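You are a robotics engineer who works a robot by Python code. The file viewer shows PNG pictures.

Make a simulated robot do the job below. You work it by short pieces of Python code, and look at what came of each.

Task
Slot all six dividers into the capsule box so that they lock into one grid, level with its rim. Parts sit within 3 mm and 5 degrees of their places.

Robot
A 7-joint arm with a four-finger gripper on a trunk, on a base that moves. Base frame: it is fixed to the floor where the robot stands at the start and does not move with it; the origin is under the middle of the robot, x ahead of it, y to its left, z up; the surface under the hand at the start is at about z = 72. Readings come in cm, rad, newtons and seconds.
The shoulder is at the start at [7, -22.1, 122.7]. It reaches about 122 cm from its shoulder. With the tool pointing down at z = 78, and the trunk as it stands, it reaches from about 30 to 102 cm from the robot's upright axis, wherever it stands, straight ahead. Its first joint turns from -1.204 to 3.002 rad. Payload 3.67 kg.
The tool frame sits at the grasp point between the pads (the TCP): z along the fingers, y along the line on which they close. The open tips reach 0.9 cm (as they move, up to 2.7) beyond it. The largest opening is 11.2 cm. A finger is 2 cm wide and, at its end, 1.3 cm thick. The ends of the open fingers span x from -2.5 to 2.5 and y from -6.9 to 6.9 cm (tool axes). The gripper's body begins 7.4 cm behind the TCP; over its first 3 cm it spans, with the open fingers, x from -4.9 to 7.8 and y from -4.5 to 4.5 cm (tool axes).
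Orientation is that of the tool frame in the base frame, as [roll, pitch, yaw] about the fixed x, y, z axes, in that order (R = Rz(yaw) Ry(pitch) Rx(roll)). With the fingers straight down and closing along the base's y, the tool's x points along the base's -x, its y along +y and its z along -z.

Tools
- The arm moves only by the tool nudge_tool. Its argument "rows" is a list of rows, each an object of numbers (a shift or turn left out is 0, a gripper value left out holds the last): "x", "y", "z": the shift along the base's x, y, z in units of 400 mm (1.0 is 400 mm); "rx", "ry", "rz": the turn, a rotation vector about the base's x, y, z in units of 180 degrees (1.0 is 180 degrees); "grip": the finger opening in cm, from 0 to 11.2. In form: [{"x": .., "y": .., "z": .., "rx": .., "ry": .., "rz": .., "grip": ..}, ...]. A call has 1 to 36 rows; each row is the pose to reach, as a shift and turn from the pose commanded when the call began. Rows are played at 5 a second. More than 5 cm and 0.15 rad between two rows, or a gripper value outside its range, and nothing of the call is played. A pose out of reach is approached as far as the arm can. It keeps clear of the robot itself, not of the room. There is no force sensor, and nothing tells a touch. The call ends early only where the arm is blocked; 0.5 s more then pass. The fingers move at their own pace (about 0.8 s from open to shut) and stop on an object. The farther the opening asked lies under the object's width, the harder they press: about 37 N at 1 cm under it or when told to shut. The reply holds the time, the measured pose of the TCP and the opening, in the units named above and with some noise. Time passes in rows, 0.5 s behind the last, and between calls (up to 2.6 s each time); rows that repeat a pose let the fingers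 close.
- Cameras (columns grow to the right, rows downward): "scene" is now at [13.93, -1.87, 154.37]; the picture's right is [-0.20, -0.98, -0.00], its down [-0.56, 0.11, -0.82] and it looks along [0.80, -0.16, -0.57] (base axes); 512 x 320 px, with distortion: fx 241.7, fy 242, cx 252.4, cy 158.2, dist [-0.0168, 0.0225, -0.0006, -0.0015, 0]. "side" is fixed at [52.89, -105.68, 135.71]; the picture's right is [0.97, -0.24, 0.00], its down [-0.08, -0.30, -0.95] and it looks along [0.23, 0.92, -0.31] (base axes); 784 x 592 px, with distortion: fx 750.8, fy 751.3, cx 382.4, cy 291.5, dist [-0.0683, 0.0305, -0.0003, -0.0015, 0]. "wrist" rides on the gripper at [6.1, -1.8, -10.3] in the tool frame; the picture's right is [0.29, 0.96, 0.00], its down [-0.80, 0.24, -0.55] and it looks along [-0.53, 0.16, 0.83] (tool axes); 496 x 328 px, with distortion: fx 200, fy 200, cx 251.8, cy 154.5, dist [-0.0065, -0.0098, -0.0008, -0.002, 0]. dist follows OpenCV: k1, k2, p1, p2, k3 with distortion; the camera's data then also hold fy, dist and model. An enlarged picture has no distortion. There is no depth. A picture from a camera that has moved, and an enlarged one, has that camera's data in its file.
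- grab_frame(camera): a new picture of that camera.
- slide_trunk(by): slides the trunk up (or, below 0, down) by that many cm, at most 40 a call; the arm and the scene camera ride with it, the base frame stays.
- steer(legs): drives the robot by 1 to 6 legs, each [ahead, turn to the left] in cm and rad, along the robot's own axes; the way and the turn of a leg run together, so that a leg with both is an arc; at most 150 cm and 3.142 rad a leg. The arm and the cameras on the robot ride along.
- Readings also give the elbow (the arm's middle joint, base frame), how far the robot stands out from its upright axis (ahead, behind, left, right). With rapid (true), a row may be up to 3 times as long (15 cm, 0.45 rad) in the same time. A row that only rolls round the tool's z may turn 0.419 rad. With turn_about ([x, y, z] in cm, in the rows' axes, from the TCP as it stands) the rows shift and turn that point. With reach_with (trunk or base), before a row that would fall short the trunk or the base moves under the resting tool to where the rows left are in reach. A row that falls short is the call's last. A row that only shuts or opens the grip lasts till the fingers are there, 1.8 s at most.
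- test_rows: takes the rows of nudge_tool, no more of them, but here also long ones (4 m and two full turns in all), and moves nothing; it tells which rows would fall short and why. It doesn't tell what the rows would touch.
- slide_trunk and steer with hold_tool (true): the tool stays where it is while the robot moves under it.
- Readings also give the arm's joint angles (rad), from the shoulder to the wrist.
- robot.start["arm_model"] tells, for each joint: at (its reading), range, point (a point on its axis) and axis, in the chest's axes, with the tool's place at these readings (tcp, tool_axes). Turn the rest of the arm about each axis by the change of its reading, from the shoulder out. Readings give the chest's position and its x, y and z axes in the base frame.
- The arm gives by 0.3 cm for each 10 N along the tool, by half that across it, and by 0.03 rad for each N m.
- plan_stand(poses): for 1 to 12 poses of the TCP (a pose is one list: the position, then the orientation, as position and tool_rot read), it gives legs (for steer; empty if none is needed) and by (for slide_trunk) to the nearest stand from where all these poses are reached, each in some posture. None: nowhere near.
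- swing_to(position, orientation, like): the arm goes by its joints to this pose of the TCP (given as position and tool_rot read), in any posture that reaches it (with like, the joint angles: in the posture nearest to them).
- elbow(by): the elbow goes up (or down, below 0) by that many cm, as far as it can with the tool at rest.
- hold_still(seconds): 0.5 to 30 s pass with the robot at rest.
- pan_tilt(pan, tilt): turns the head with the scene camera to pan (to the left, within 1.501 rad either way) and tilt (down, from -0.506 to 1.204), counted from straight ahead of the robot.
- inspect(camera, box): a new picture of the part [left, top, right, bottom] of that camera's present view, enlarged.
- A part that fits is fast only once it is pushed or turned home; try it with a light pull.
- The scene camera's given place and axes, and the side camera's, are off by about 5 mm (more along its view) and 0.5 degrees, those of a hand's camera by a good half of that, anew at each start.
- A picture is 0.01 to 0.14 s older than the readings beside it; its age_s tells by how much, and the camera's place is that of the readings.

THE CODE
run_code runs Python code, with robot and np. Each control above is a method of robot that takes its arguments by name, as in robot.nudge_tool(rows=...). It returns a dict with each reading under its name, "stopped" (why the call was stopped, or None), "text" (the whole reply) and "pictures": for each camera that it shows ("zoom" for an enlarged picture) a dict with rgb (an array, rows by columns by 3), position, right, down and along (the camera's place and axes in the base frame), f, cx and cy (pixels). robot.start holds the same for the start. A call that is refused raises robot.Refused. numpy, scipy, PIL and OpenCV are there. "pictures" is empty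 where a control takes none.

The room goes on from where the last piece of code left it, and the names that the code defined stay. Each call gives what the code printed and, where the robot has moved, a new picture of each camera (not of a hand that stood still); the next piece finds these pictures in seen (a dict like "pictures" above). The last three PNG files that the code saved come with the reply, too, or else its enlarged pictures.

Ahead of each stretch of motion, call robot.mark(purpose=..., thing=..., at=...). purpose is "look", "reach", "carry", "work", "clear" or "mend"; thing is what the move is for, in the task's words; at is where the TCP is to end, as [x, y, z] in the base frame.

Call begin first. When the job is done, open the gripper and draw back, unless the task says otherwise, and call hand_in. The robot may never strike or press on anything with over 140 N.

Request:
begin()

```text
The code runs in /workdir/runs/start0.
time_s: 0.0
position: [49.02, -54.7, 112.41]
tool_rot: [3.14, 0.001, 3.14]
gripper_width: 11.2
joint angles: [2.827, 0.159, -0.661, 2.143, 0.119, -0.658, -0.768]
elbow: [25.43, -32.76, 169.99]
trunk travel left (down, up): [-67.5, 16.5]
robot x, y, heading: [-0.15, -0.01, 0.002]
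stands out: [56.0, 28.0, 30.0, 62.5]
chest position: [0.01, -0.1, 122.69]
chest axes: [[1.0, 0.0, -0.0001], [0.0, 1.0, 0.0004], [0.0001, -0.0004, 1.0]]
head pan, tilt: [-0.199, 0.611]
at 0 s; pictures: scene, wrist, side
```

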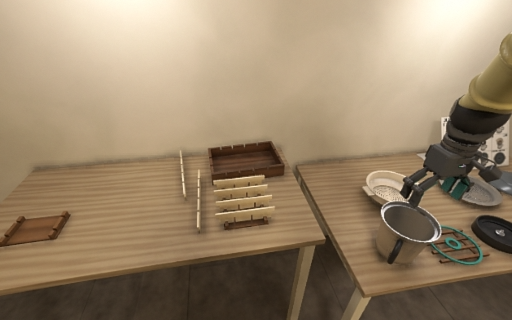

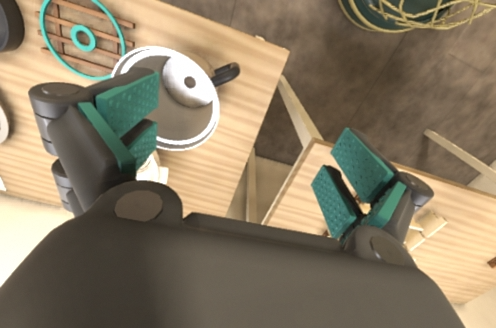

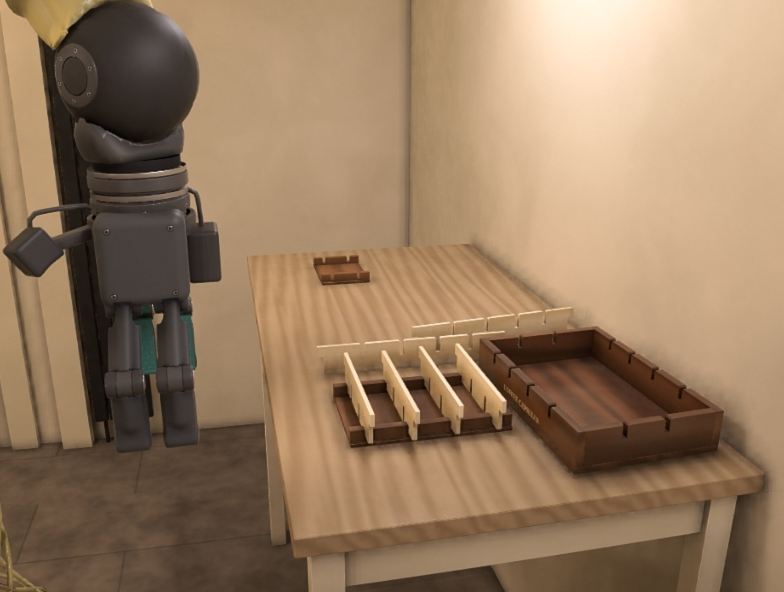

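```python
print(robot.start.keys())
print(robot.start['text'])
print(robot.start['arm_model'])
for k,v in robot.start['pictures'].items():
    print(k,{a:b for a,b in v.items() if a!='rgb'})
r=robot.inspect(camera='side',box=[300,290,540,470])
print(r['text'])
z1=r['pictures']['zoom']
print({a:b for a,b in z1.items() if a!='rgb'}, z1['rgb'].shape)
r=robot.inspect(camera='side',box=[470,290,740,490])
z2=r['pictures']['zoom']
r=robot.inspect(camera='scene',box=[165,130,305,240])
z3=r['pictures']['zoom']
```

```text
dict_keys(['stopped', 'text', 'time_s', 'position', 'tool_rot', 'gripper_width', 'joint angles', 'elbow', 'trunk travel left (down, up)', 'robot x, y, heading', 'stands out', 'chest position', 'chest axes', 'head pan, tilt', 'pictures', 'arm_model'])
time_s: 0.0
position: [49.02, -54.7, 112.41]
tool_rot: [3.14, 0.001, 3.14]
gripper_width: 11.2
joint angles: [2.827, 0.159, -0.661, 2.143, 0.119, -0.658, -0.768]
elbow: [25.43, -32.76, 169.99]
trunk travel left (down, up): [-67.5, 16.5]
robot x, y, heading: [-0.15, -0.01, 0.002]
stands out: [56.0, 28.0, 30.0, 62.5]
chest position: [0.01, -0.1, 122.69]
chest axes: [[1.0, 0.0, -0.0001], [0.0, 1.0, 0.0004], [0.0001, -0.0004, 1.0]]
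head pan, tilt: [-0.199, 0.611]
{'at': [2.82708, 0.1583, -0.662, 2.14361, 0.11798, -0.65747, -0.76829], 'range': [[-1.15192, 2.96706], [-0.40143, 2.56563], [-2.56563, 2.56563], [0.03491, 2.51327], [-2.86234, 2.86234], [-2.00713, 2.00713], [-3.00197, 3.00197]], 'point': [[6.99, -13.56, 0.02], [6.99, -22.09, 0.02], [11.75, -24.55, 14.67], [25.5, -32.49, 47.63], [34.62, -40.7, 37.69], [48.97, -54.58, 11.87], [48.97, -54.58, 6.37]], 'axis': [[0.0, -1.0, 0.0004], [0.951, -0.0001, -0.3093], [0.3054, -0.1573, 0.9392], [0.623, 0.7789, -0.0722], [0.4397, -0.425, -0.7912], [-0.6948, -0.7192, 0.0002], [0.0002, -0.0004, -1.0]], 'slides': [False, False, False, False, False, False, False], 'tcp': [48.98, -54.59, -10.28], 'tool_axes': [[-1.0, -0.0001, -0.0002], [-0.0001, 1.0, -0.0004], [0.0002, -0.0004, -1.0]]}
scene {'position': array([ 13.93,  -1.87, 154.37]), 'right': array([-1.984e-01, -9.801e-01, -4.000e-04]), 'down': array([-0.5622,  0.1142, -0.8191]), 'along': array([ 0.8029, -0.1623, -0.5736]), 'f': 241.7, 'cx': 252.4, 'cy': 158.2, 'fy': 242.0, 'dist': array([-0.0168,  0.0225, -0.0006, -0.0015,  0.    ]), 'model': 'radial', 'age_s': 0.023}
wrist {'position': array([ 42.99, -56.51, 122.58]), 'right': array([-2.869e-01,  9.580e-01,  1.000e-04]), 'down': array([0.7979, 0.2389, 0.5535]), 'along': array([ 0.5302,  0.1588, -0.8328]), 'f': 200.0, 'cx': 251.8, 'cy': 154.5, 'fy': 200.0, 'dist': array([-0.0065, -0.0098, -0.0008, -0.002 ,  0.    ]), 'model': 'radial', 'age_s': 0.022}
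side {'position': array([  52.89, -105.68,  135.71]), 'right': array([ 0.9699, -0.2434,  0.    ]), 'down': array([-0.0763, -0.304 , -0.9496]), 'along': array([ 0.2311,  0.9211, -0.3134]), 'f': 750.8, 'cx': 382.4, 'cy': 291.5, 'fy': 751.3, 'dist': array([-0.0683,  0.0305, -0.0003, -0.0015,  0.    ]), 'model': 'radial', 'age_s': 0.105}
3.25 times; it has an f, cx and cy of its own
{'position': array([  52.89, -105.68,  135.71]), 'right': array([ 0.9699, -0.2434,  0.    ]), 'down': array([-0.0763, -0.304 , -0.9496]), 'along': array([ 0.2311,  0.9211, -0.3134]), 'f': 2436.5, 'cx': 268.2, 'cy': 6.3, 'age_s': 0.105} (591, 784, 3)
at 0 s; pictures: 002_zoom.png, 003_zoom.png, 004_zoom.png
```

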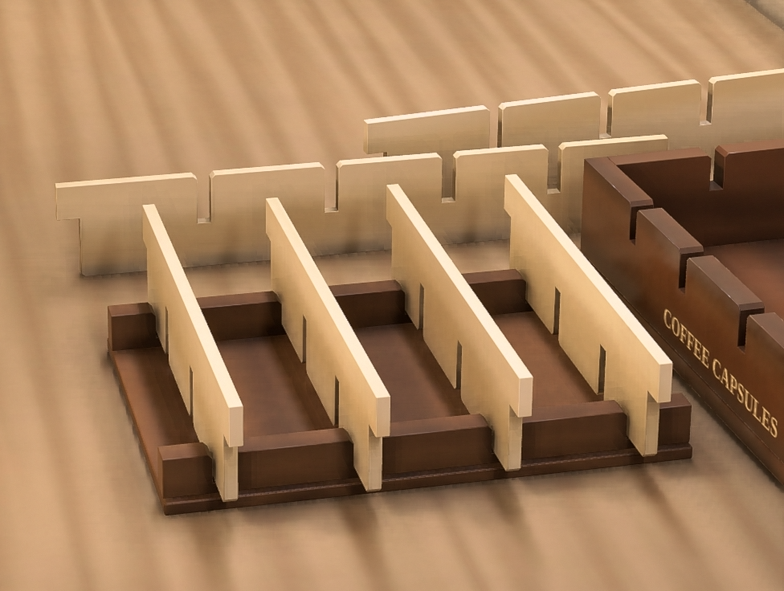

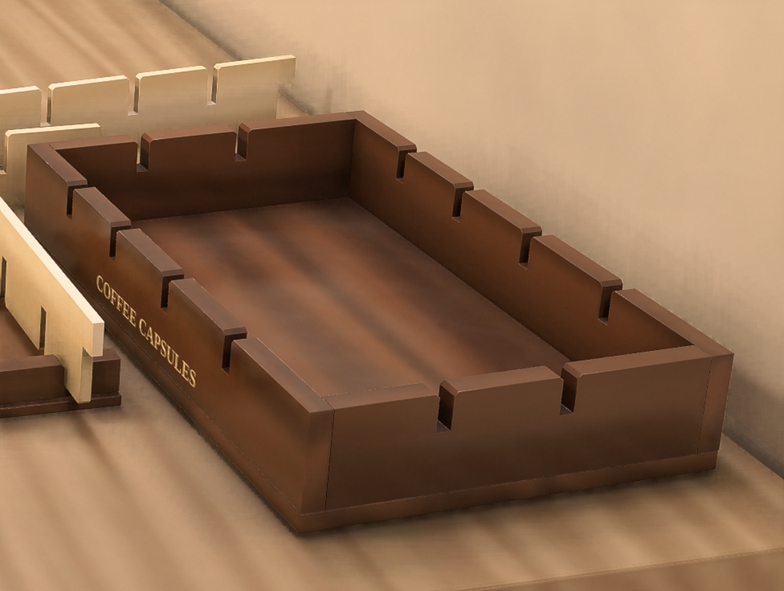

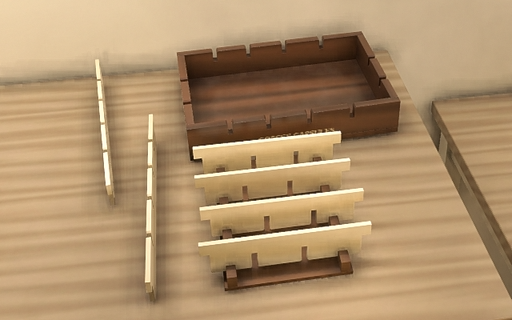

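```python
import cv2, os, pickle
from PIL import Image, ImageDraw
from scipy.spatial.transform import Rotation as Rot
from scipy.optimize import least_squares
np.set_printoptions(precision=3, suppress=True, linewidth=160)
def camR(c):
    R=np.array([c['right'],c['down'],c['along']],float)
    U,S,Vt=np.linalg.svd(R); return U@Vt
def camK(c):
    return np.array([[c['f'],0,c['cx']],[0,c.get('fy',c['f']),c['cy']],[0,0,1.]])
def proj(c,P):
    P=np.atleast_2d(np.array(P,float))
    Q=(P-c['position'])@camR(c).T
    d=np.array(c.get('dist',np.zeros(5)),float)
    uv,_=cv2.projectPoints(Q,np.zeros(3),np.zeros(3),camK(c),d)
    return uv.reshape(-1,2)
def ray(c,uv):
    d=np.array(c.get('dist',np.zeros(5)),float)
    n=cv2.undistortPoints(np.array(uv,float).reshape(-1,1,2),camK(c),d).reshape(-1,2)
    v=np.c_[n,np.ones(len(n))]@camR(c)
    return v/np.linalg.norm(v,axis=1,keepdims=True)
def onz(c,uv,z):
    v=ray(c,uv); t=(z-c['position'][2])/v[:,2]
    return c['position']+v*t[:,None]
def tri(obs):
    A=np.zeros((3,3));b=np.zeros(3)
    for c,uv in obs:
        v=ray(c,uv)[0];M=np.eye(3)-np.outer(v,v);A+=M;b+=M@c['position']
    P=np.linalg.solve(A,b)
    return P,[np.linalg.norm(np.cross(P-c['position'],ray(c,uv)[0])) for c,uv in obs]
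def zoom(cam,box):
    return robot.inspect(camera=cam,box=[int(round(b)) for b in box])['pictures']['zoom']
def save(c,name,s=1):
    im=Image.fromarray(c['rgb'] if isinstance(c,dict) else c)
    if s!=1: im=im.resize((int(im.width*s),int(im.height*s)),Image.BICUBIC)
    im.save(name)
print(os.getcwd(), os.listdir('.'))
zA=zoom('side',[305,315,435,413])
zB=zoom('side',[400,285,590,385])
zC=zoom('scene',[168,140,254,236])
for z in (zA,zB,zC): print(z['f'],z['rgb'].shape)
```

```text
/workdir/runs/start0 ['now.json', '.link', '.new', '.mark', '.shown', 'printed.txt', 'pics']
4516.9 (591, 784, 3)
3073.0 (591, 784, 3)
805.2 (320, 512, 3)
at 0 s; pictures: 005_zoom.png, 006_zoom.png, 007_zoom.png
```

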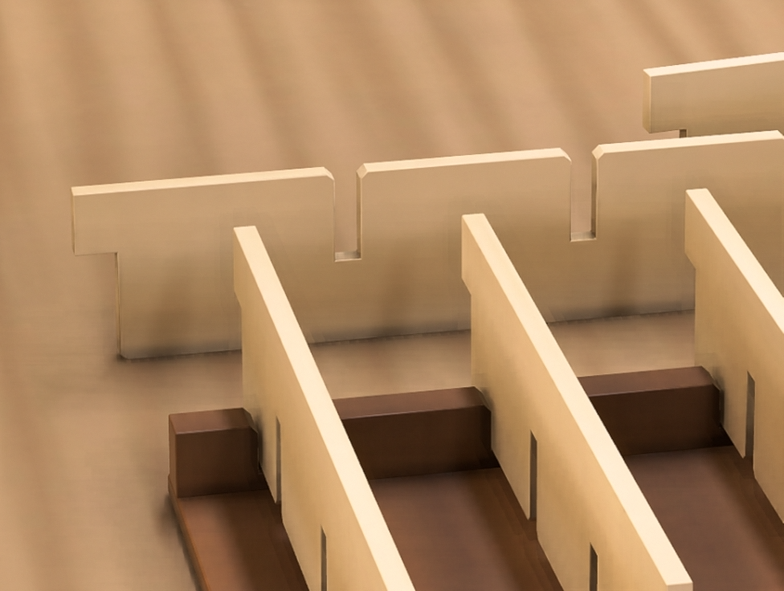

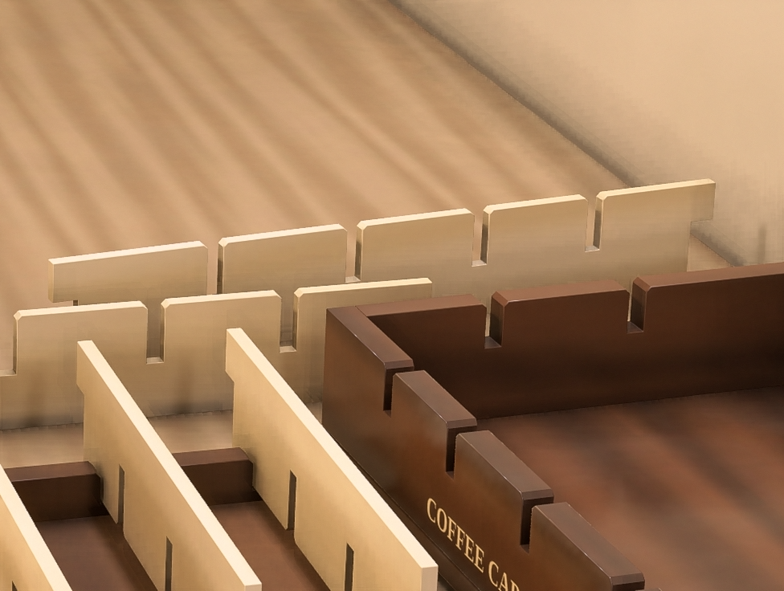

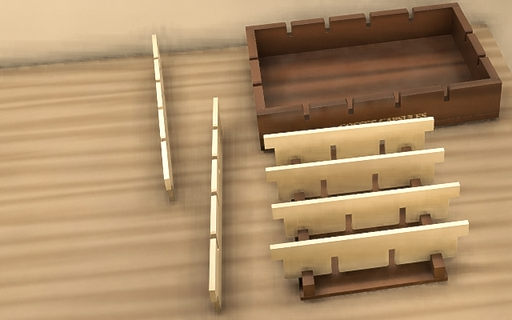

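```python
for a,b in [((310,412),(399,100)),((733,353),(361,32)),((362,111),(177,53)),((28,145),(187,128))]:
    print('box',tri([(z2,a),(z3,b)]))
print('L1 near',tri([(zA,(73,189)),(zC,(212,289))]))
print('L1 far',tri([(zB,(431,280)),(zC,(215.5,98))]))
print('L2 near',tri([(zB,(51,261)),(zC,(168,189))]))
print('L2 far',tri([(zB,(714,181)),(zC,(154,35))]))
S=[((150,205),(236,406),(198,245),(371,223)),((272,198),(383,397),(200,209),(363,190)),((393,185),(526,376),(194,177),(350,160)),((511,175),(665,361),(193,148),(341,132))]
for s in S:
    print('S',tri([(z1,s[0]),(z3,s[2])]),tri([(z1,s[1]),(z3,s[3])]))
```

```text
box (array([ 95.765, -32.84 ,  90.697]), [np.float64(0.17013108508478217), np.float64(0.17013108508479485)])
box (array([116.964, -32.557,  90.545]), [np.float64(0.32639032056093054), np.float64(0.32639032056095024)])
box (array([116.556,  -0.26 ,  90.411]), [np.float64(0.24552556052257107), np.float64(0.24552556052257746)])
box (array([95.356, -0.671, 90.602]), [np.float64(0.10572770052950091), np.float64(0.10572770052952081)])
L1 near (array([69.794,  5.584, 89.258]), [np.float64(0.21623200710751653), np.float64(0.21623200710750753)])
L1 far (array([101.938,   4.606,  89.081]), [np.float64(0.260080469785472), np.float64(0.26008046978545385)])
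L2 near (array([86.882, 10.553, 88.651]), [np.float64(0.8288718421055489), np.float64(0.8288718421055538)])
L2 far (array([119.417,  13.259,  88.979]), [np.float64(0.2360348387824675), np.float64(0.23603483878249362)])
S (array([73.286, -0.535, 90.247]), [np.float64(0.28150012859812384), np.float64(0.2815001285981157)]) (array([ 72.426, -21.767,  90.469]), [np.float64(0.2965328838793715), np.float64(0.29653288387937576)])
S (array([79.121, -1.241, 90.321]), [np.float64(0.24514459150852377), np.float64(0.2451445915085179)]) (array([ 78.303, -22.358,  90.418]), [np.float64(0.2889905705841575), np.float64(0.28899057058414823)])
S (array([85.278, -0.916, 90.254]), [np.float64(0.2252932004983864), np.float64(0.22529320049839893)]) (array([ 84.367, -22.159,  90.459]), [np.float64(0.3255416099081108), np.float64(0.325541609908126)])
S (array([91.233, -1.201, 90.301]), [np.float64(0.21632416198518234), np.float64(0.21632416198519458)]) (array([ 90.34 , -22.37 ,  90.548]), [np.float64(0.2689801426897176), np.float64(0.2689801426897274)])
at 0 s; pictures: none, as the robot has not moved
```

```python
sc=robot.start['pictures']['scene']; sd=robot.start['pictures']['side']
print(onz(sc,[(325,239),(0,291),(296,167),(35,168)],84))
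print(onz(sd,[(293,544),(763,476),(248,256),(470,244)],84))
print(onz(sc,[(365,293),(511,271),(296,165)],72))
pi=np.pi
poses=[[85.9,5.1,90,pi,0,pi],[103.1,11.9,90,pi,0,pi],[109.2,-16.6,91,pi,0,pi/2],[109.2,-16.6,105,pi,0,pi/2],[72.9,-11.2,91,pi,0,pi/2],[106.2,-7.6,91,pi,0,pi],[106.2,-25.6,91,pi,0,pi],[103.1,11.9,105,pi,0,pi]]
print(robot.plan_stand(poses=poses)['text'])
poses=[[85.9,5.1,90,pi,0,pi],[103.1,11.9,90,pi,0,pi],[109.2,-16.6,91,pi,0,-pi/2],[109.2,-16.6,105,pi,0,-pi/2],[72.9,-11.2,91,pi,0,-pi/2],[106.2,-7.6,91,pi,0,pi],[106.2,-25.6,91,pi,0,pi],[103.1,11.9,105,pi,0,pi]]
print(robot.plan_stand(poses=poses)['text'])
z=zoom('side',[0,150,260,470])
z=zoom('side',[100,330,230,460])
z=zoom('scene',[0,200,100,260])
```

```text
[[ 59.923 -36.693  84.   ]
 [ 62.676  60.604  84.   ]
 [100.973 -40.951  84.   ]
 [124.99   81.591  84.   ]]
[[ 60.136 -36.713  84.   ]
 [119.875 -38.326  84.   ]
 [ 64.61   82.9    84.   ]
 [124.203  80.48   84.   ]]
[[  45.448  -46.377   72.   ]
 [  42.861 -101.099   72.   ]
 [ 117.616  -48.264   72.   ]]
legs: [[0.0, 0.321], [23.72, 0.0], [0.0, -0.321]]
by: 0.0
legs: [[0.0, 0.321], [23.72, 0.0], [0.0, -0.321]]
by: 0.0
at 0 s; pictures: scene, wrist, side, 010_zoom.png, 011_zoom.png, 012_zoom.png
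```

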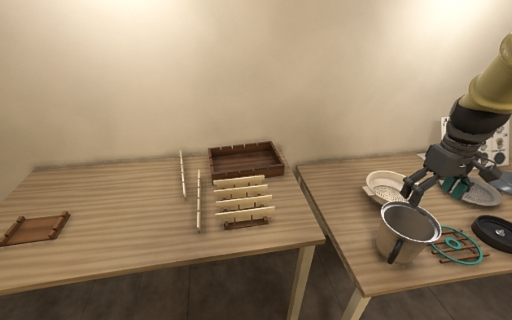

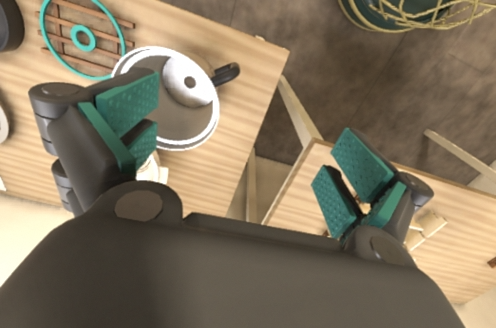

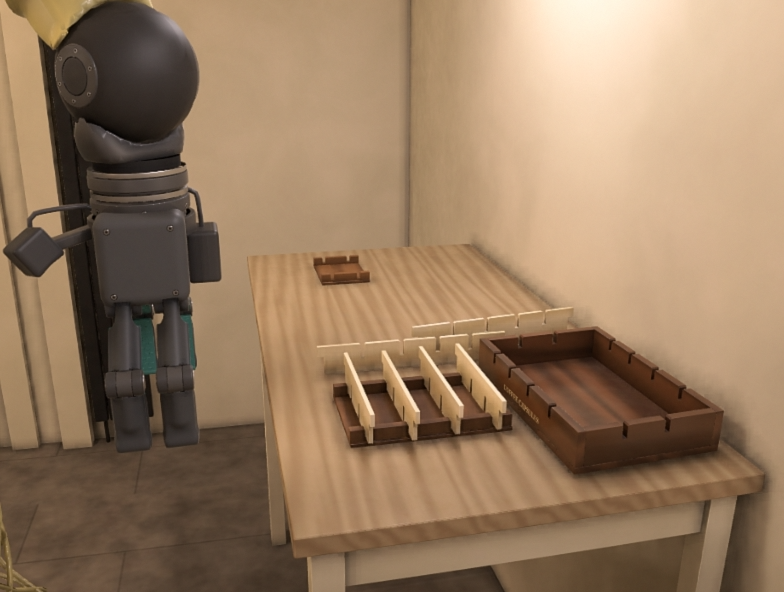

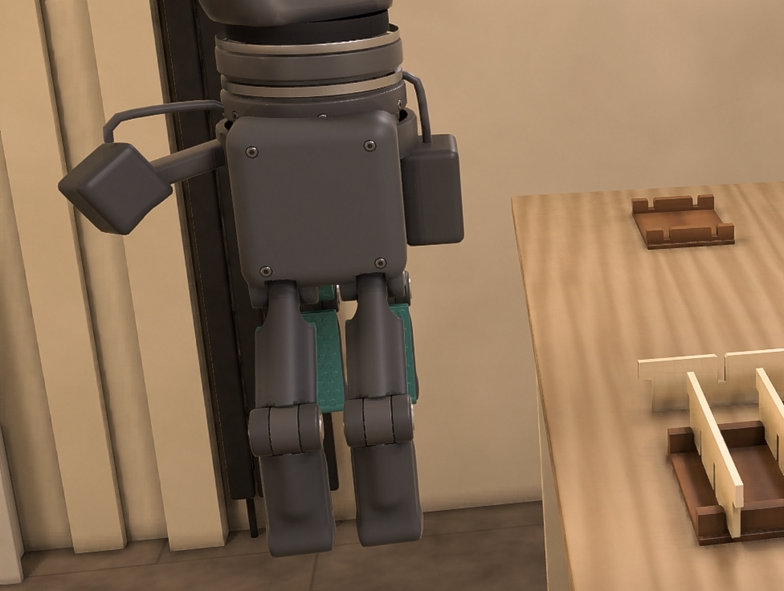

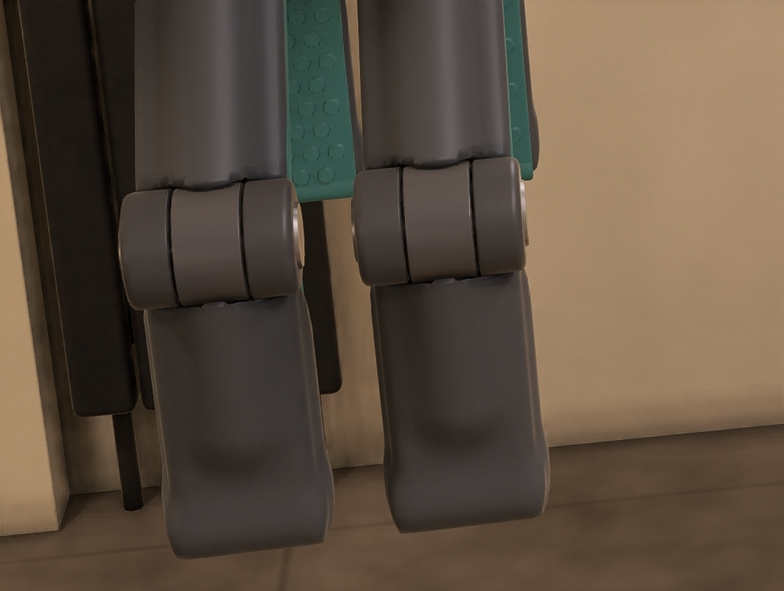

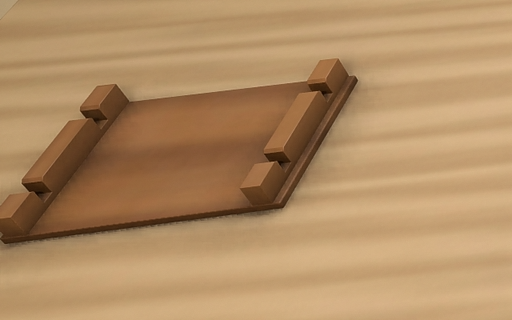

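```python
AM=robot.start['arm_model']
q0=np.array(AM['at']); AP=np.array(AM['point']); AX=np.array(AM['axis']); AX/=np.linalg.norm(AX,axis=1,keepdims=True)
RG=np.array(AM['range'])
def fk(q):
    p=np.array(AM['tcp'],float); R=np.array(AM['tool_axes']).T
    for i in range(6,-1,-1):
        Ri=Rot.from_rotvec(AX[i]*(q[i]-q0[i])).as_matrix()
        p=AP[i]+Ri@(p-AP[i]); R=Ri@R
    return p,R
def elb(q):
    p=AP[3].copy()
    for i in range(2,-1,-1):
        Ri=Rot.from_rotvec(AX[i]*(q[i]-q0[i])).as_matrix(); p=AP[i]+Ri@(p-AP[i])
    return p
def Rdown(yaw):  # yaw: turn about base z from the start orientation
    return Rot.from_euler('xyz',[pi,0,pi+yaw]).as_matrix()
def ikpath(q,chest,P,yaw0,yaw1,n=30):
    p0,_=fk(q); P=np.array(P)-chest
    for k in range(1,n+1):
        pt=p0+(P-p0)*k/n; Rt=Rdown(yaw0+(yaw1-yaw0)*k/n); qp=q.copy()
        def f(x):
            p,R=fk(x); return np.r_[p-pt,50*Rot.from_matrix(R@Rt.T).as_rotvec(),0.3*(x-qp)]
        s=least_squares(f,np.clip(q,RG[:,0]+1e-3,RG[:,1]-1e-3),bounds=(RG[:,0],RG[:,1])); q=s.x
    return q,np.linalg.norm(s.fun[:6])
for sg in (1,-1):
    chest=np.array([24,0,122.7]); q=q0.copy(); y=0
    for P,yy in [([85.9,5.1,90],0),([109.2,-16.6,91],sg*pi/2),([103.1,11.9,90],0),([103.2,-16.6,91],sg*pi/2),([72.9,-11.2,91],sg*pi/2),([106.2,-7.6,91],0),([106.2,-25.6,105],0)]:
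        q,e=ikpath(q,chest,P,y,yy,10); y=yy
        print(sg,P,q,round(e,3),elb(q)+chest)
print(RG.T)
```

```text
1 [85.9, 5.1, 90] [ 2.401 -0.401  0.278  1.952  0.252 -0.381  0.242] 0.005 [ 65.6    -0.838 155.399]
1 [109.2, -16.6, 91] [ 2.117  0.157  0.3    1.475 -0.512 -0.738 -1.149] 0.001 [ 76.833 -29.152 146.507]
1 [103.1, 11.9, 90] [ 2.173 -0.401  0.207  1.428  0.074 -0.694  0.39 ] 0.001 [ 72.213  -1.073 146.726]
1 [103.2, -16.6, 91] [ 2.181  0.201  0.316  1.657 -0.633 -0.662 -1.022] 0.0 [ 74.919 -31.367 149.205]
1 [72.9, -11.2, 91] [ 2.461 -0.106  0.225  2.375 -0.63  -0.101 -0.702] 0.001 [ 66.226 -15.753 160.61 ]
1 [106.2, -7.6, 91] [ 2.187 -0.177  0.086  1.532  0.052 -0.645  0.153] 0.001 [ 74.813 -12.612 149.311]
1 [106.2, -25.6, 105] [ 2.386  0.047 -0.018  1.586 -0.031 -0.799 -0.024] 0.0 [ 69.267 -24.6   158.018]
-1 [85.9, 5.1, 90] [ 2.401 -0.401  0.278  1.952  0.252 -0.381  0.242] 0.005 [ 65.6    -0.838 155.399]
-1 [109.2, -16.6, 91] [ 2.116 -0.336 -0.302  1.475  0.64  -0.775  1.208] 0.001 [ 75.074  -5.976 145.397]
-1 [103.1, 11.9, 90] [ 2.173 -0.401  0.207  1.428  0.074 -0.694  0.39 ] 0.0 [ 72.213  -1.073 146.725]
-1 [103.2, -16.6, 91] [ 2.213 -0.286 -0.183  1.657  0.551 -0.638  1.232] 0.0 [ 73.235  -8.05  149.842]
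-1 [72.9, -11.2, 91] [ 2.484 -0.221  0.17   2.374  0.692 -0.106  1.151] 0.0 [ 64.754 -10.101 160.583]
-1 [106.2, -7.6, 91] [ 2.182 -0.132  0.136  1.532 -0.059 -0.645  0.233] 0.001 [ 75.22  -14.73  149.306]
-1 [106.2, -25.6, 105] [ 2.385  0.099  0.037  1.587 -0.135 -0.803  0.053] 0.0 [ 69.16  -27.078 157.87 ]
[[-1.152 -0.401 -2.566  0.035 -2.862 -2.007 -3.002]
 [ 2.967  2.566  2.566  2.513  2.862  2.007  3.002]]
at 0 s; pictures: none, as the robot has not moved
```

```python
robot.mark(purpose='reach',thing='first long divider',at=[73,-54.7,112.4])
r=robot.steer(legs=[[24,0]])
print(r['text'])
```

```text
time_s: 2.1
position: [73.0, -54.81, 112.26]
tool_rot: [3.138, -0.001, 3.139]
gripper_width: 11.2
joint angles: [2.827, 0.159, -0.661, 2.143, 0.119, -0.658, -0.768]
elbow: [49.53, -32.39, 170.18]
trunk travel left (down, up): [-67.5, 16.5]
robot x, y, heading: [24.13, 0.09, -0.001]
stands out: [56.1, 28.0, 30.0, 62.5]
chest position: [24.22, -0.03, 122.74]
chest axes: [[1.0, -0.0015, -0.001], [0.0015, 1.0, 0.0007], [0.001, -0.0007, 1.0]]
head pan, tilt: [-0.199, 0.611]
at 2 s; pictures: scene, wrist, side
```

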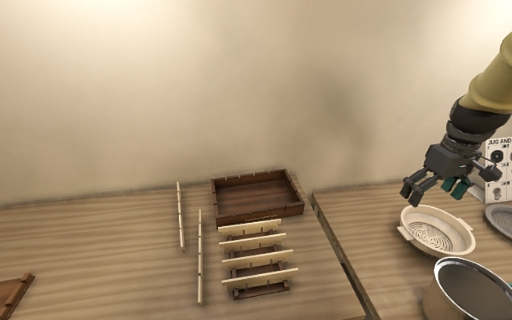

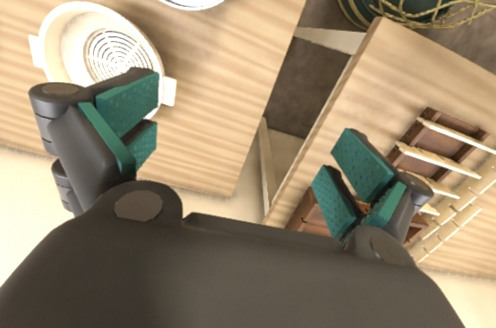

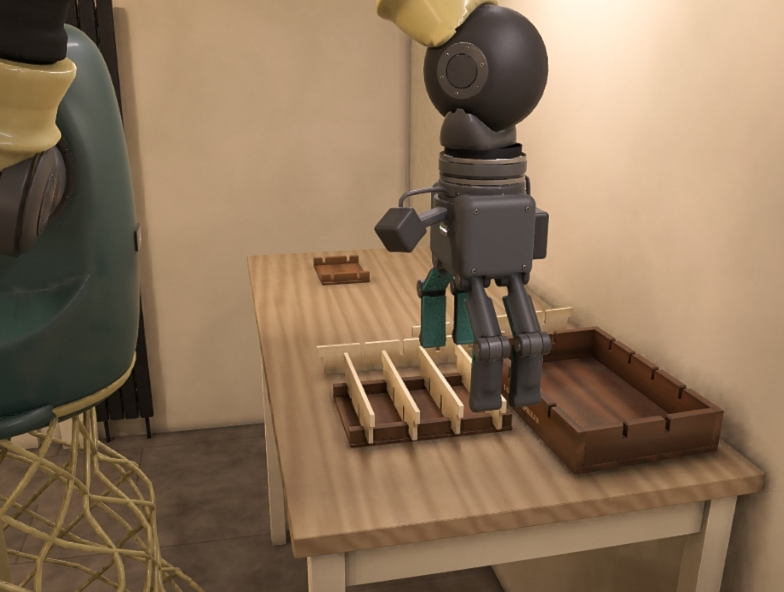

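```python
for i in range(4):
    r=robot.grab_frame(camera='wrist')
    c=r['pictures']['wrist']
    print(list(r.keys()),r['text'],c['position'],c['right'],c['along'])
for i in range(3):
    r=robot.grab_frame(camera='scene')
    c=r['pictures']['scene']
    print(c['position'],c['right'],c['along'])
print(open('now.json').read()[:1500])
print(os.listdir('pics'))
zD=zoom('scene',[205,165,310,230])
zE=zoom('scene',[165,175,300,310])
zF=zoom('scene',[210,215,310,305])
```

```text
['stopped', 'text', 'taken', 'pictures'] taken [ 67.01 -56.64 122.57] [-0.288  0.958  0.002] [ 0.529  0.161 -0.833]
['stopped', 'text', 'taken', 'pictures'] taken [ 67.01 -56.64 122.57] [-0.288  0.958  0.002] [ 0.529  0.161 -0.833]
['stopped', 'text', 'taken', 'pictures'] taken [ 67.01 -56.64 122.57] [-0.288  0.958  0.002] [ 0.529  0.161 -0.833]
['stopped', 'text', 'taken', 'pictures'] taken [ 67.01 -56.64 122.57] [-0.288  0.958  0.002] [ 0.529  0.161 -0.833]
[ 38.08  -1.94 154.36] [-0.2  -0.98 -0.  ] [ 0.802 -0.163 -0.574]
[ 38.08  -1.94 154.36] [-0.2  -0.98 -0.  ] [ 0.802 -0.163 -0.574]
[ 38.08  -1.94 154.36] [-0.2  -0.98 -0.  ] [ 0.802 -0.163 -0.574]
{"scene": "pics/015_scene", "wrist": "pics/015_wrist", "side": "pics/015_side"}
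['011_zoom.png', '001_scene.png', '015_scene.json', '020_scene.png', '007_zoom.json', '012_zoom.json', '022_scene.json', '016_wrist.json', '004_zoom.png', '000_scene.png', '003_zoom.json', '013_scene.png', '005_zoom.png', '015_side.png', '020_scene.json', '021_scene.png', '002_zoom.json', '015_side.json', '000_wrist.json', '000_scene.json', '018_wrist.json', '001_wrist.json', '021_scene.json', '012_zoom.png', '011_zoom.json', '013_side.json', '007_zoom.png', '001_side.png', '001_side.json', '010_zoom.json', '001_wrist.png', '013_scene.json', '013_wrist.png', '017_wrist.json', '000_wrist.png', '019_wrist.png', '015_scene.png', '015_wrist.json', '019_wrist.json', '006_zoom.json', '006_zoom.png', '017_wrist.png', '015_wrist.png', '004_zoom.json', '016_wrist.png', '022_scene.png', '000_side.json', '010_zoom.png', '018_wrist.png', '003_zoom.png', '002_zoom.png', '013_side.png', '005_zoom.json', '001_scene.json', '013_wrist.json', '000_side.png']
at 2 s; pictures: 023_zoom.png, 024_zoom.png, 025_zoom.png
```

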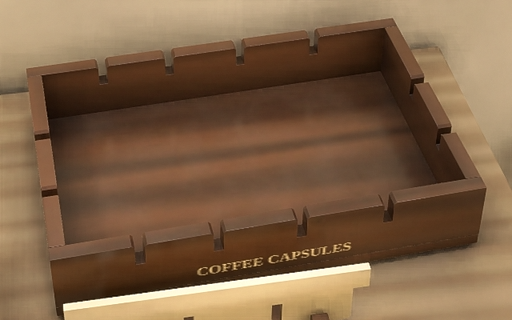

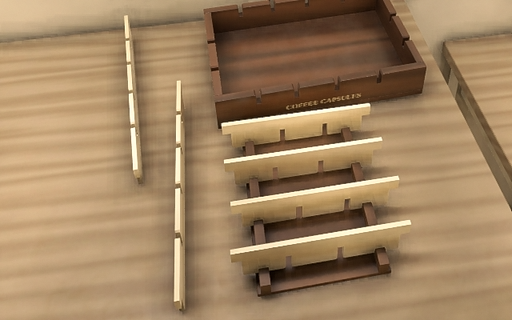

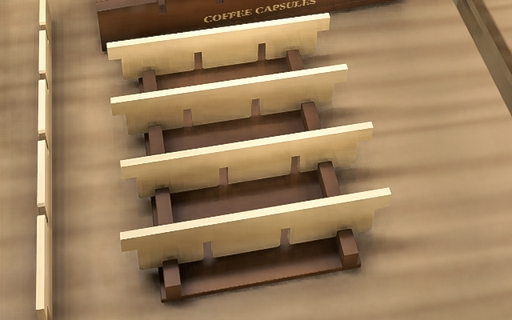

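```python
zG=zoom('side',[570,385,700,483])
zH=zoom('side',[620,335,750,433])
zI=zoom('side',[335,365,465,463])
```

```text
at 2 s; pictures: 026_zoom.png, 027_zoom.png, 028_zoom.png
```

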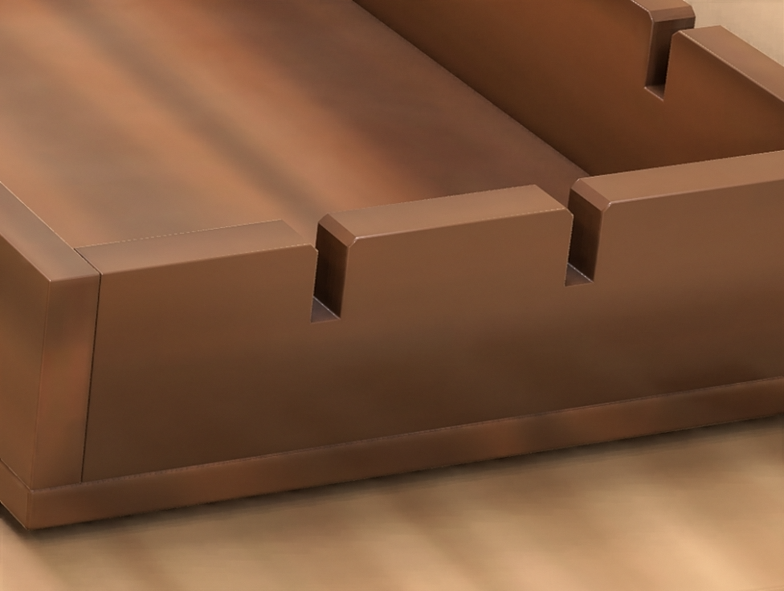

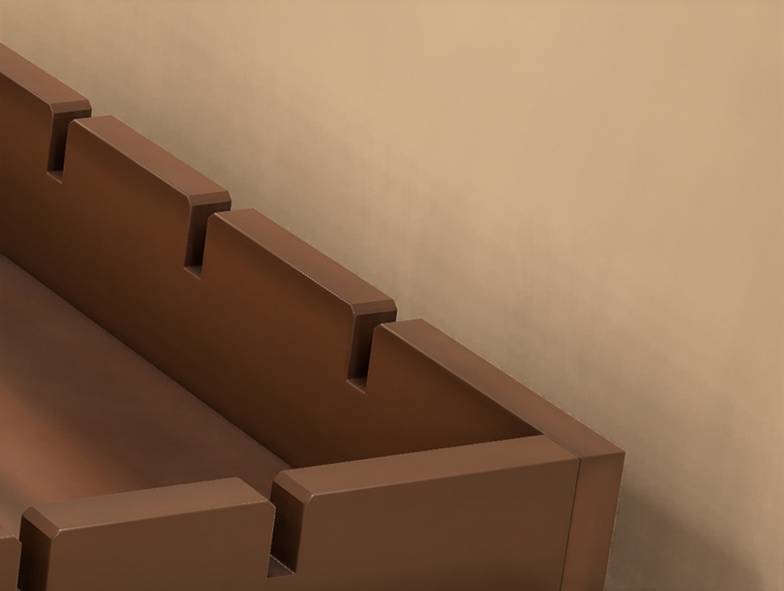

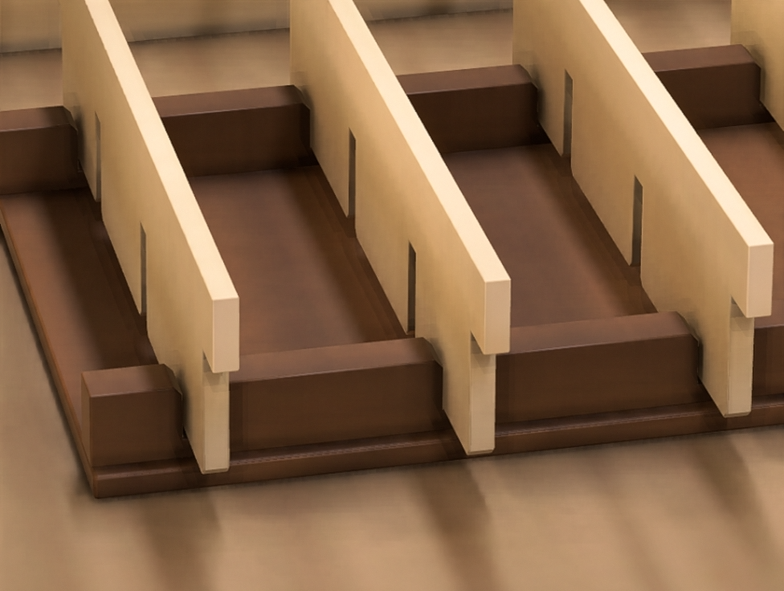

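```python
src = r'''
import numpy as np, cv2
from scipy.spatial.transform import Rotation as Rot
from scipy.optimize import least_squares
from scipy.ndimage import map_coordinates, gaussian_filter1d
from PIL import Image, ImageDraw
def _camR(c):
    R=np.array([c['right'],c['down'],c['along']],float)
    U,S,Vt=np.linalg.svd(R); return U@Vt
# object frames: origin at the middle of the top, z up. dividers: x along the length. box: x short side, y long side
def div_poly(P,kind):
    d=P['dim']; L=d['LL'] if kind=='L' else d['LS']; b=d['bL'] if kind=='L' else d['bS']
    h=d['h'];th=d['th'];s=d['sw']/2;c=d['ch'];p=d['p'];cb=d['cb']
    pts=[(-L,0)]
    if kind=='L':
        for k in (-1.5,-.5,.5,1.5):
            x=k*p; pts+=[(x-s-c,0),(x-s,-c),(x-s,-d['sdL']),(x+s,-d['sdL']),(x+s,-c),(x+s+c,0)]
    pts+=[(L,0),(L,-th),(b,-th),(b,-h+cb),(b-cb,-h)]
    if kind=='S':
        for k in (.5,-.5):
            x=k*p; pts+=[(x+s+c,-h),(x+s,-h+c),(x+s,-d['sdS']),(x-s,-d['sdS']),(x-s,-h+c),(x-s-c,-h)]
    pts+=[(-b+cb,-h),(-b,-h+cb),(-b,-th),(-L,-th)]
    return np.array(pts)
def div_edges(P,kind):
    q=div_poly(P,kind); t=P['dim']['t']/2; n=len(q)
    A=np.c_[q[:,0],np.full(n,-t),q[:,1]]; B=A.copy(); B[:,1]=t
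    return np.concatenate([np.stack([A,np.roll(A,-1,0)],1),np.stack([B,np.roll(B,-1,0)],1),np.stack([A,B],1)])
def div_boxes(P,kind):
    d=P['dim']; L=d['LL'] if kind=='L' else d['LS']; b=d['bL'] if kind=='L' else d['bS']
    h=d['h'];th=d['th'];s=d['sw']/2;t=d['t']/2;p=d['p'];c=d['ch'];o=[]
    o+=[[-L,-t,-th,-b,t,0],[b,-t,-th,L,t,0]]
    ks=(-1.5,-.5,.5,1.5) if kind=='L' else (-.5,.5)
    xs=[-b]+[v for k in ks for v in (k*p-s,k*p+s)]+[b]
    for i in range(0,len(xs),2):
        a0=xs[i]+(c if i>0 else 0); a1=xs[i+1]-(c if i<len(xs)-2 else 0)
        if kind=='L': o+=[[xs[i],-t,-h+c,xs[i+1],t,-c],[a0,-t,-c-.1,a1,t,0]]
        else: o+=[[xs[i],-t,-h+c,xs[i+1],t,0],[xs[i]+c,-t,-h,xs[i+1]-c,t,-1]]
    o+=[[-b+c,-t,-h,b-c,t,-d['sdL']]] if kind=='L' else [[-b,-t,-d['sdS'],b,t,0]]
    return np.array(o)
def box_edges(P):
    d=P['dim'];A=d['A'];B=d['B'];w=d['w'];H=d['H'];s=d['nw']/2;c=d['nc'];nd=d['nd'];p=d['p'];E=[]
    def prof(L,ks):
        pts=[(-L,0)]
        for k in ks:
            x=k*p; pts+=[(x-s-c,0),(x-s,-c),(x-s,-nd),(x+s,-nd),(x+s,-c),(x+s+c,0)]
        return np.array(pts+[(L,0)])
    for sg in (-1,1):
        for ax,(L,D,ks) in enumerate([(A,B,(-.5,.5)),(B,A,(-1.5,-.5,.5,1.5))]):
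            Q=[]
            for o in (0,w):
                q=prof(L-o,ks); X=np.zeros((len(q),3)); X[:,ax]=q[:,0]; X[:,1-ax]=sg*(D-o); X[:,2]=q[:,1]; Q.append(X)
                E+=list(np.stack([X[:-1],X[1:]],1))
            E+=list(np.stack([Q[0][1:-1],Q[1][1:-1]],1))
            X=np.zeros((2,3)); X[:,ax]=[-L+w,L-w]; X[:,1-ax]=sg*(D-w); X[:,2]=-d['Hi']; E.append(X)
        for s2 in (-1,1):
            E.append(np.array([[sg*A,s2*B,0],[sg*A,s2*B,-H]]))
    return np.array(E)
def box_boxes(P):
    d=P['dim'];A=d['A'];B=d['B'];w=d['w'];H=d['H'];s=d['nw']/2;c=d['nc'];nd=d['nd'];p=d['p'];o=[[-A,-B,-H,A,B,-d['Hi']]]
    for sg in (-1,1):
        for ax,(L,D,ks) in enumerate([(A,B,(-.5,.5)),(B,A,(-1.5,-.5,.5,1.5))]):
            def bx(a0,a1,z0,z1):
                b=np.zeros(6); b[ax]=a0;b[3+ax]=a1; b[1-ax]=min(sg*D,sg*(D-w)); b[4-ax]=max(sg*D,sg*(D-w)); b[2]=z0;b[5]=z1; o.append(b)
            bx(-L,L,-H,-nd)
            xs=[-L]+[v for k in ks for v in (k*p-s,k*p+s)]+[L]
            for i in range(0,len(xs),2):
                bx(xs[i],xs[i+1],-nd-.1,-c); bx(xs[i]+(c if i>0 else 0),xs[i+1]-(c if i<len(xs)-2 else 0),-c-.1,0)
    return np.array(o)
def kind_of(n): return n[0]
def edges(P,k): return box_edges(P) if k=='B' else div_edges(P,k)
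def boxes(P,k): return box_boxes(P) if k=='B' else div_boxes(P,k)
def poseRT(p): return Rot.from_euler('xyz',[p['r'],p['p'],p['yaw']]).as_matrix(),np.array([p['x'],p['y'],p['z']])
def mkpose(x,y,z,yaw,r=0.,p=0.): return dict(x=x,y=y,z=z,r=r,p=p,yaw=yaw)
def objRT(P,v,key):
    R,t=poseRT(P[key])
    if key.endswith('h'):   # held: given in the hand frame (z up, at the TCP)
        Rh,th=v['hand']; return Rh@R,th+Rh@t
    return R,t
def camRT(P,v):
    R=v['R']; t=v['c']['position']
    for k in (v['cam'],v.get('extra')):
        if k:
            e=P[k]; t=t+np.array([e['x'],e['y'],e['z']])@R; R=Rot.from_rotvec([e['a'],e['b'],e['c']]).as_matrix()@R
    return R,t
def vproj(P,v,X,RT=None):
    R,t=RT or camRT(P,v); Q=(X-t)@R.T; c=v['c']; z=np.maximum(Q[:,2],1e-3); x=Q[:,0]/z;y=Q[:,1]/z
    if 'dist' in c:
        k1,k2,p1,p2,k3=c['dist']; r2=np.minimum(x*x+y*y,3); g=1+k1*r2+k2*r2*r2
        x,y=x*g+2*p1*x*y+p2*(r2+2*x*x),y*g+p1*(r2+2*y*y)+2*p2*x*y
    return np.c_[c['f']*x+c['cx'],c.get('fy',c['f'])*y+c['cy']]
def ccam(P,v):
    R,t=camRT(P,v); c=dict(v['c']); c.update(position=t,right=R[0],down=R[1],along=R[2]); return c
def hit(X,C,R,t,bx,sh):
    O=(X-t)@R; D=((C-t)@R)-O; D=D/np.linalg.norm(D,axis=1,keepdims=True); D[np.abs(D)<1e-9]=1e-9
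    a=((bx[None,:,:3]+sh)-O[:,None])/D[:,None]; b=((bx[None,:,3:]-sh)-O[:,None])/D[:,None]
    t0=np.minimum(a,b).max(2); t1=np.maximum(a,b).min(2)
    return ((t1>t0)&(t1>0)).any(1)
def hand_boxes(g):
    g=g/2
    return np.array([[-2.6,g,-2.8,2.6,g+1.4,2],[-2.6,-g-1.4,-2.8,2.6,-g,2],[-2.8,g,1.,2.8,g+3.0,8],[-2.8,-g-3.0,1.,2.8,-g,8],[-4.9,-4.5,7.6,3.3,4.5,9],[-5,-5,11,3.5,5,40]])
def mkview(c,cam,objs,hand=None,grip=None,occ=(),mask=None,extra=None):
    return dict(c=c,cam=cam,objs=list(objs),hand=hand,grip=grip,occ=list(occ),R=_camR(c),mask=mask,extra=extra,img=None)
def samples(P,v,step=7):
    RT=camRT(P,v); H,W=v['c']['rgb'].shape[:2]; out={}
    for key in v['objs']:
        E=edges(P,kind_of(key)); R,t=objRT(P,v,key); Ew=E@R.T+t
        dist=np.linalg.norm(Ew.mean(1)-RT[1],axis=1); 
        ok=(((Ew-RT[1])@RT[0][2])>1).any(1)
        l=np.linalg.norm(vproj(P,v,Ew[:,0],RT)-vproj(P,v,Ew[:,1],RT),axis=1)
        n=np.where(ok&(l>9),np.clip(l/step,1,150),0).astype(int)
        if n.sum()==0: continue
        ei=np.repeat(np.arange(len(E)),n); fr=np.concatenate([(np.arange(k)+1)/(k+1) for k in n])
        X=Ew[ei,0]*(1-fr[:,None])+Ew[ei,1]*fr[:,None]; uv=vproj(P,v,X,RT)
        d=Ew[ei,1]-Ew[ei,0]; T=vproj(P,v,X+.01*d/np.linalg.norm(d,axis=1,keepdims=True),RT)-uv; T/=np.linalg.norm(T,axis=1,keepdims=True)+1e-12
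        ok=(uv[:,0]>6)&(uv[:,0]<W-7)&(uv[:,1]>6)&(uv[:,1]<H-7)&(((X-RT[1])@RT[0][2])>2)
        ei,fr,X,uv,T=ei[ok],fr[ok],X[ok],uv[ok],T[ok]
        if len(ei)==0: continue
        ok=np.ones(len(ei),bool)
        for k2 in v['objs']+v['occ']:
            R2,t2=objRT(P,v,k2); ok&=~hit(X,RT[1],R2,t2,boxes(P,kind_of(k2)),0.012 if k2==key else -0.03)
        if v['hand'] is not None and v['grip'] is not None:
            ok&=~hit(X,RT[1],v['hand'][0],v['hand'][1],hand_boxes(v['grip']),-0.05)
        if v['mask'] is not None: ok&=~v['mask'][uv[:,1].astype(int),uv[:,0].astype(int)]
        if ok.any(): out[key]=dict(ei=ei[ok],fr=fr[ok],uv=uv[ok],T=T[ok])
    return out
def search(P,v,rad,thr=2.0):
    if v['img'] is None: v['img']=np.log(v['c']['rgb'].astype(float)+25)*100
    S=samples(P,v); rad=max(2,int(np.ceil(rad))); s=np.arange(-rad-3,rad+3.01,.5); tt=np.arange(-3,3.1,1.5); M={}
    for key,o in S.items():
        T=o['T']; N=np.c_[-T[:,1],T[:,0]]
        G=o['uv'][:,None,None]+s[None,:,None,None]*N[:,None,None]+tt[None,None,:,None]*T[:,None,None]
        raw=np.stack([map_coordinates(v['c']['rgb'][:,:,k].astype(float),[G[...,1],G[...,0]],order=1,mode='nearest').mean(2) for k in range(3)],-1)
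        g=np.linalg.norm(gaussian_filter1d(raw,1.6,axis=1,order=1),axis=2)*2
        pk=np.zeros_like(g,bool); pk[:,1:-1]=(g[:,1:-1]>=g[:,2:])&(g[:,1:-1]>g[:,:-2])&(g[:,1:-1]>thr); pk&=(np.abs(s)<=rad)
        sc=np.where(pk,np.sqrt(g)*np.exp(-.5*(s/(.6*rad))**2),0); i=np.clip(sc.argmax(1),1,len(s)-2); ok=sc.max(1)>0; r=np.arange(len(i))
        a,b,c=g[r,i-1],g[r,i],g[r,i+1]; off=s[i]+.5*np.clip(.5*(a-c)/(a-2*b+c-1e-9),-1,1)
        if ok.any(): M[key]=dict(ei=o['ei'][ok],fr=o['fr'][ok],N=N[ok],m=(o['uv']+off[:,None]*N)[ok],w=np.clip(b[ok]/8,.3,1))
    return M
def resid(P,views,Ms,weighted=True):
    Ec={}; out=[]
    for v,M in zip(views,Ms):
        RT=camRT(P,v); o=[np.zeros(0)]
        for key,m in M.items():
            k=kind_of(key)
            if k not in Ec: Ec[k]=edges(P,k)
            E=Ec[k][m['ei']]; R,t=objRT(P,v,key); X=(E[:,0]*(1-m['fr'][:,None])+E[:,1]*m['fr'][:,None])@R.T+t
            o.append(((vproj(P,v,X,RT)-m['m'])*m['N']).sum(1)*(m['w'] if weighted else 1))
        out.append(np.concatenate(o))
    return out
def fit(P,views,free,rads=(8,5,3,2),pts=(),verbose=True,mm=False):
    # free: list of (group,name,sigma[,mean])
    x0=np.array([f[3] if len(f)>3 else P[f[0]][f[1]] for f in free]); sg=np.array([f[2] for f in free])
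    def setx(x):
        for f,val in zip(free,x): P[f[0]][f[1]]=float(val)
    x=np.array([P[f[0]][f[1]] for f in free])
    for rad in rads:
        Ms=[search(P,v,rad) if rad>0 else {} for v in views]
        def F(x):
            setx(x); e=[np.zeros(0)]
            for v,key,X,uv in pts:
                R,t=objRT(P,v,key); X=X(P) if callable(X) else X
                e.append((vproj(P,v,(R@np.array(X,float)+t)[None])[0]-uv)*(1 if rad==0 else .3))
            return np.concatenate(resid(P,views,Ms)+[np.zeros(0)]),np.concatenate(e)
        for it in range(3 if rad>0 else 8):
            r,e=F(x); J=np.zeros((len(r)+len(e),len(x)))
            for j in range(len(x)):
                dx=np.zeros(len(x)); dx[j]=1e-4; r2,e2=F(x+dx); J[:,j]=np.r_[r2-r,e2-e]/1e-4
            dx=np.zeros(len(x)); rr=np.r_[r,e]; s0=max(.5,rad/4)
            for k in range(8):
                rk=rr+J@dx; w=1/(1+(rk/s0)**2)/9; w[len(r):]=1/(1+(rk[len(r):]/6)**2)/2
                Hs=J.T@(J*w[:,None])+np.diag(1/sg**2); dx=-np.linalg.solve(Hs,J.T@(w*rr)+(x-x0)/sg**2)
            x=x+dx
        setx(x)
    sd=np.sqrt(np.diag(np.linalg.inv(Hs)))
    if verbose:
        print('n/med',[(len(r),round(float(np.median(np.abs(r))),2) if len(r) else None) for r in resid(P,views,Ms,False)])
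        if len(pts): print('pts',np.round(F(x)[1],1))
        gs=[]
        for f in free:
            if f[0] not in gs: gs.append(f[0])
        for g in gs: print(g,' '.join('%s=%.4f(%.3f)'%(f[1],P[g][f[1]],s) for f,s in zip(free,sd) if f[0]==g))
    return sd
def overlay(P,v,name=None,s=1.5):
    im=Image.fromarray(v['c']['rgb']); im=im.resize((int(im.width*s),int(im.height*s)),Image.BICUBIC); d=ImageDraw.Draw(im)
    for key,o in samples(P,v,5).items():
        for u in (o['uv']+.5)*s-.5: d.ellipse([u[0]-.8,u[1]-.8,u[0]+.8,u[1]+.8],fill=(0,255,255) if key[0]=='B' else (255,0,0))
    if name: im.save(name)
    return im
def fp(key,names='x y z yaw',s=1.0,sa=.1): return [(key,n,s if n in 'xyz' and n!='yaw' else sa) for n in names.split()]
def fc(key,s=.5,sa=.009): return [(key,n,s,0.) for n in 'xyz']+[(key,n,sa,0.) for n in 'abc']
'''
open('mf.py','w').write(src); exec(src)
import copy
zc=lambda: dict(x=0.,y=0.,z=0.,a=0.,b=0.,c=0.)
P=dict(dim=dict(A=10.6,B=16.1,w=1.2,H=6.4,Hi=5.4,nw=.75,nc=.2,nd=2.,p=6.,LL=16.1,LS=10.6,bL=14.8,bS=9.3,h=5.,th=2.,sw=.75,ch=.2,cb=.15,sdL=2.5,sdS=2.5,t=.6),
  side=zc(),scene=zc(),wrist=zc(),B=mkpose(106.2,-16.6,90.5,0.013),L1=mkpose(85.9,5.1,89.1,-0.03),L2=mkpose(103.1,11.9,89.1,0.083),
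  S1=mkpose(72.85,-11.15,90.3,pi/2-.04),S2=mkpose(78.7,-11.8,90.3,pi/2-.04),S3=mkpose(84.8,-11.5,90.3,pi/2-.04),S4=mkpose(90.8,-11.8,90.3,pi/2-.04))
ALL=['B','L1','L2','S1','S2','S3','S4']
V={n:mkview(globals()[n],'side',ALL) for n in ['z1','z2','zA','zB','zG','zH','zI']}
V.update({n:mkview(globals()[n],'scene',ALL) for n in ['z3','zC','zD','zE','zF']})
D=lambda n:(lambda P:P['dim'][n])
def bc(sx,sy): return lambda P:[sx*P['dim']['A'],sy*P['dim']['B'],0]
def de(k,s): return lambda P:[s*P['dim']['L'+k],0,0]
pts=[]
for (sx,sy),a,b,c in [((-1,-1),(310,412),(399,100),(486,188)),((1,-1),(733,353),(361,32),(394,19)),((1,1),(362,111),(177,53),(27,68)),((-1,1),(28,145),(187,128),(50,259))]:
    pts+=[(V['z2'],'B',bc(sx,sy),a),(V['z3'],'B',bc(sx,sy),b),(V['zD'],'B',bc(sx,sy),c)]
pts+=[(V['zG'],'B',bc(-1,-1),(51,281)),(V['zH'],'B',bc(1,-1),(625,453))]
pts+=[(V['zA'],'L1',de('L',-1),(73,189)),(V['zC'],'L1',de('L',-1),(212,289)),(V['zB'],'L1',de('L',1),(431,280)),(V['zC'],'L1',de('L',1),(215.5,98)),(V['zE'],'L1',de('L',-1),(177,302)),(V['zE'],'L1',de('L',1),(179,81))]
pts+=[(V['zB'],'L2',de('L',-1),(51,261)),(V['zB'],'L2',de('L',1),(714,181)),(V['zC'],'L2',de('L',1),(154,35)),(V['zE'],'L2',de('L',1),(126,16)),(V['zE'],'L2',de('L',-1),(135,170))]
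for i,s in enumerate(S):
    k='S%d'%(i+1); pts+=[(V['z1'],k,de('S',1),s[0]),(V['z1'],k,de('S',-1),s[1]),(V['z3'],k,de('S',1),s[2]),(V['z3'],k,de('S',-1),s[3])]
free=fc('side')+fc('scene')+[f for k in ALL for f in fp(k)]+[('dim',n,.3) for n in ['A','B','LL','LS']]
fit(P,list(V.values()),free,rads=(0,),pts=pts)
overlay(P,V['z2'],'o1.png');overlay(P,V['z1'],'o2.png');overlay(P,V['zE'],'o3.png',2)
```

```text
n/med [(0, None), (0, None), (0, None), (0, None), (0, None), (0, None), (0, None), (0, None), (0, None), (0, None), (0, None), (0, None)]
pts [ 0.5  0.3  1.3  0.9  0.4 -0.2  0.6  0.9  0.7 -0.7 -0.8 -0.4  1.3 -0.4 -0.  -0.7 -0.1  1.   0.5 -0.7 -0.3  1.4  0.1  1.4  0.1 -0.5 -0.8 -0.1 -0.2  0.3 -0.1
  1.1 -0.1 -0.2  0.3 -0.7 -0.3 -1.2 -0.2 -0.6  0.1  0.1 -0.3  0.2  0.1 -0.3  0.1 -0.5 -0.2 -0.4 -0.2 -0.  -0.1  0.2  0.4 -0.6 -0.7 -0.1  0.1  0.4 -0.1 -0.3
  0.1  0.1 -0.1 -0.4 -0.1 -0.6 -0.1  0.7  0.5 -0.1 -0.8 -0.6 -0.1 -1.1  0.1  0.9  0.1 -0.1 -0.4  0.1]
side x=-0.0637(0.395) y=0.4594(0.325) z=-0.2251(0.365) a=-0.0048(0.002) b=0.0015(0.004) c=0.0003(0.002)
scene x=-0.2924(0.352) y=0.0861(0.371) z=0.2544(0.350) a=-0.0044(0.003) b=-0.0015(0.003) c=-0.0014(0.003)
B x=106.0926(0.308) y=-16.5750(0.289) z=90.8273(0.293) yaw=0.0134(0.004)
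L1 x=85.7402(0.309) y=5.0800(0.304) z=89.5207(0.297) yaw=-0.0340(0.005)
L2 x=103.1621(0.346) y=11.8567(0.333) z=89.4746(0.310) yaw=0.0797(0.006)
S1 x=72.8471(0.279) y=-11.0526(0.297) z=90.5667(0.291) yaw=1.5350(0.005)
S2 x=78.6894(0.281) y=-11.7119(0.302) z=90.5832(0.293) yaw=1.5364(0.005)
S3 x=84.8046(0.286) y=-11.4463(0.308) z=90.5954(0.295) yaw=1.5364(0.006)
S4 x=90.7494(0.293) y=-11.6936(0.315) z=90.6607(0.297) yaw=1.5356(0.006)
dim A=10.6294(0.048) B=16.1587(0.066) LL=16.0603(0.060) LS=10.5185(0.058)
at 2 s; pictures: o1.png, o2.png, o3.png
```

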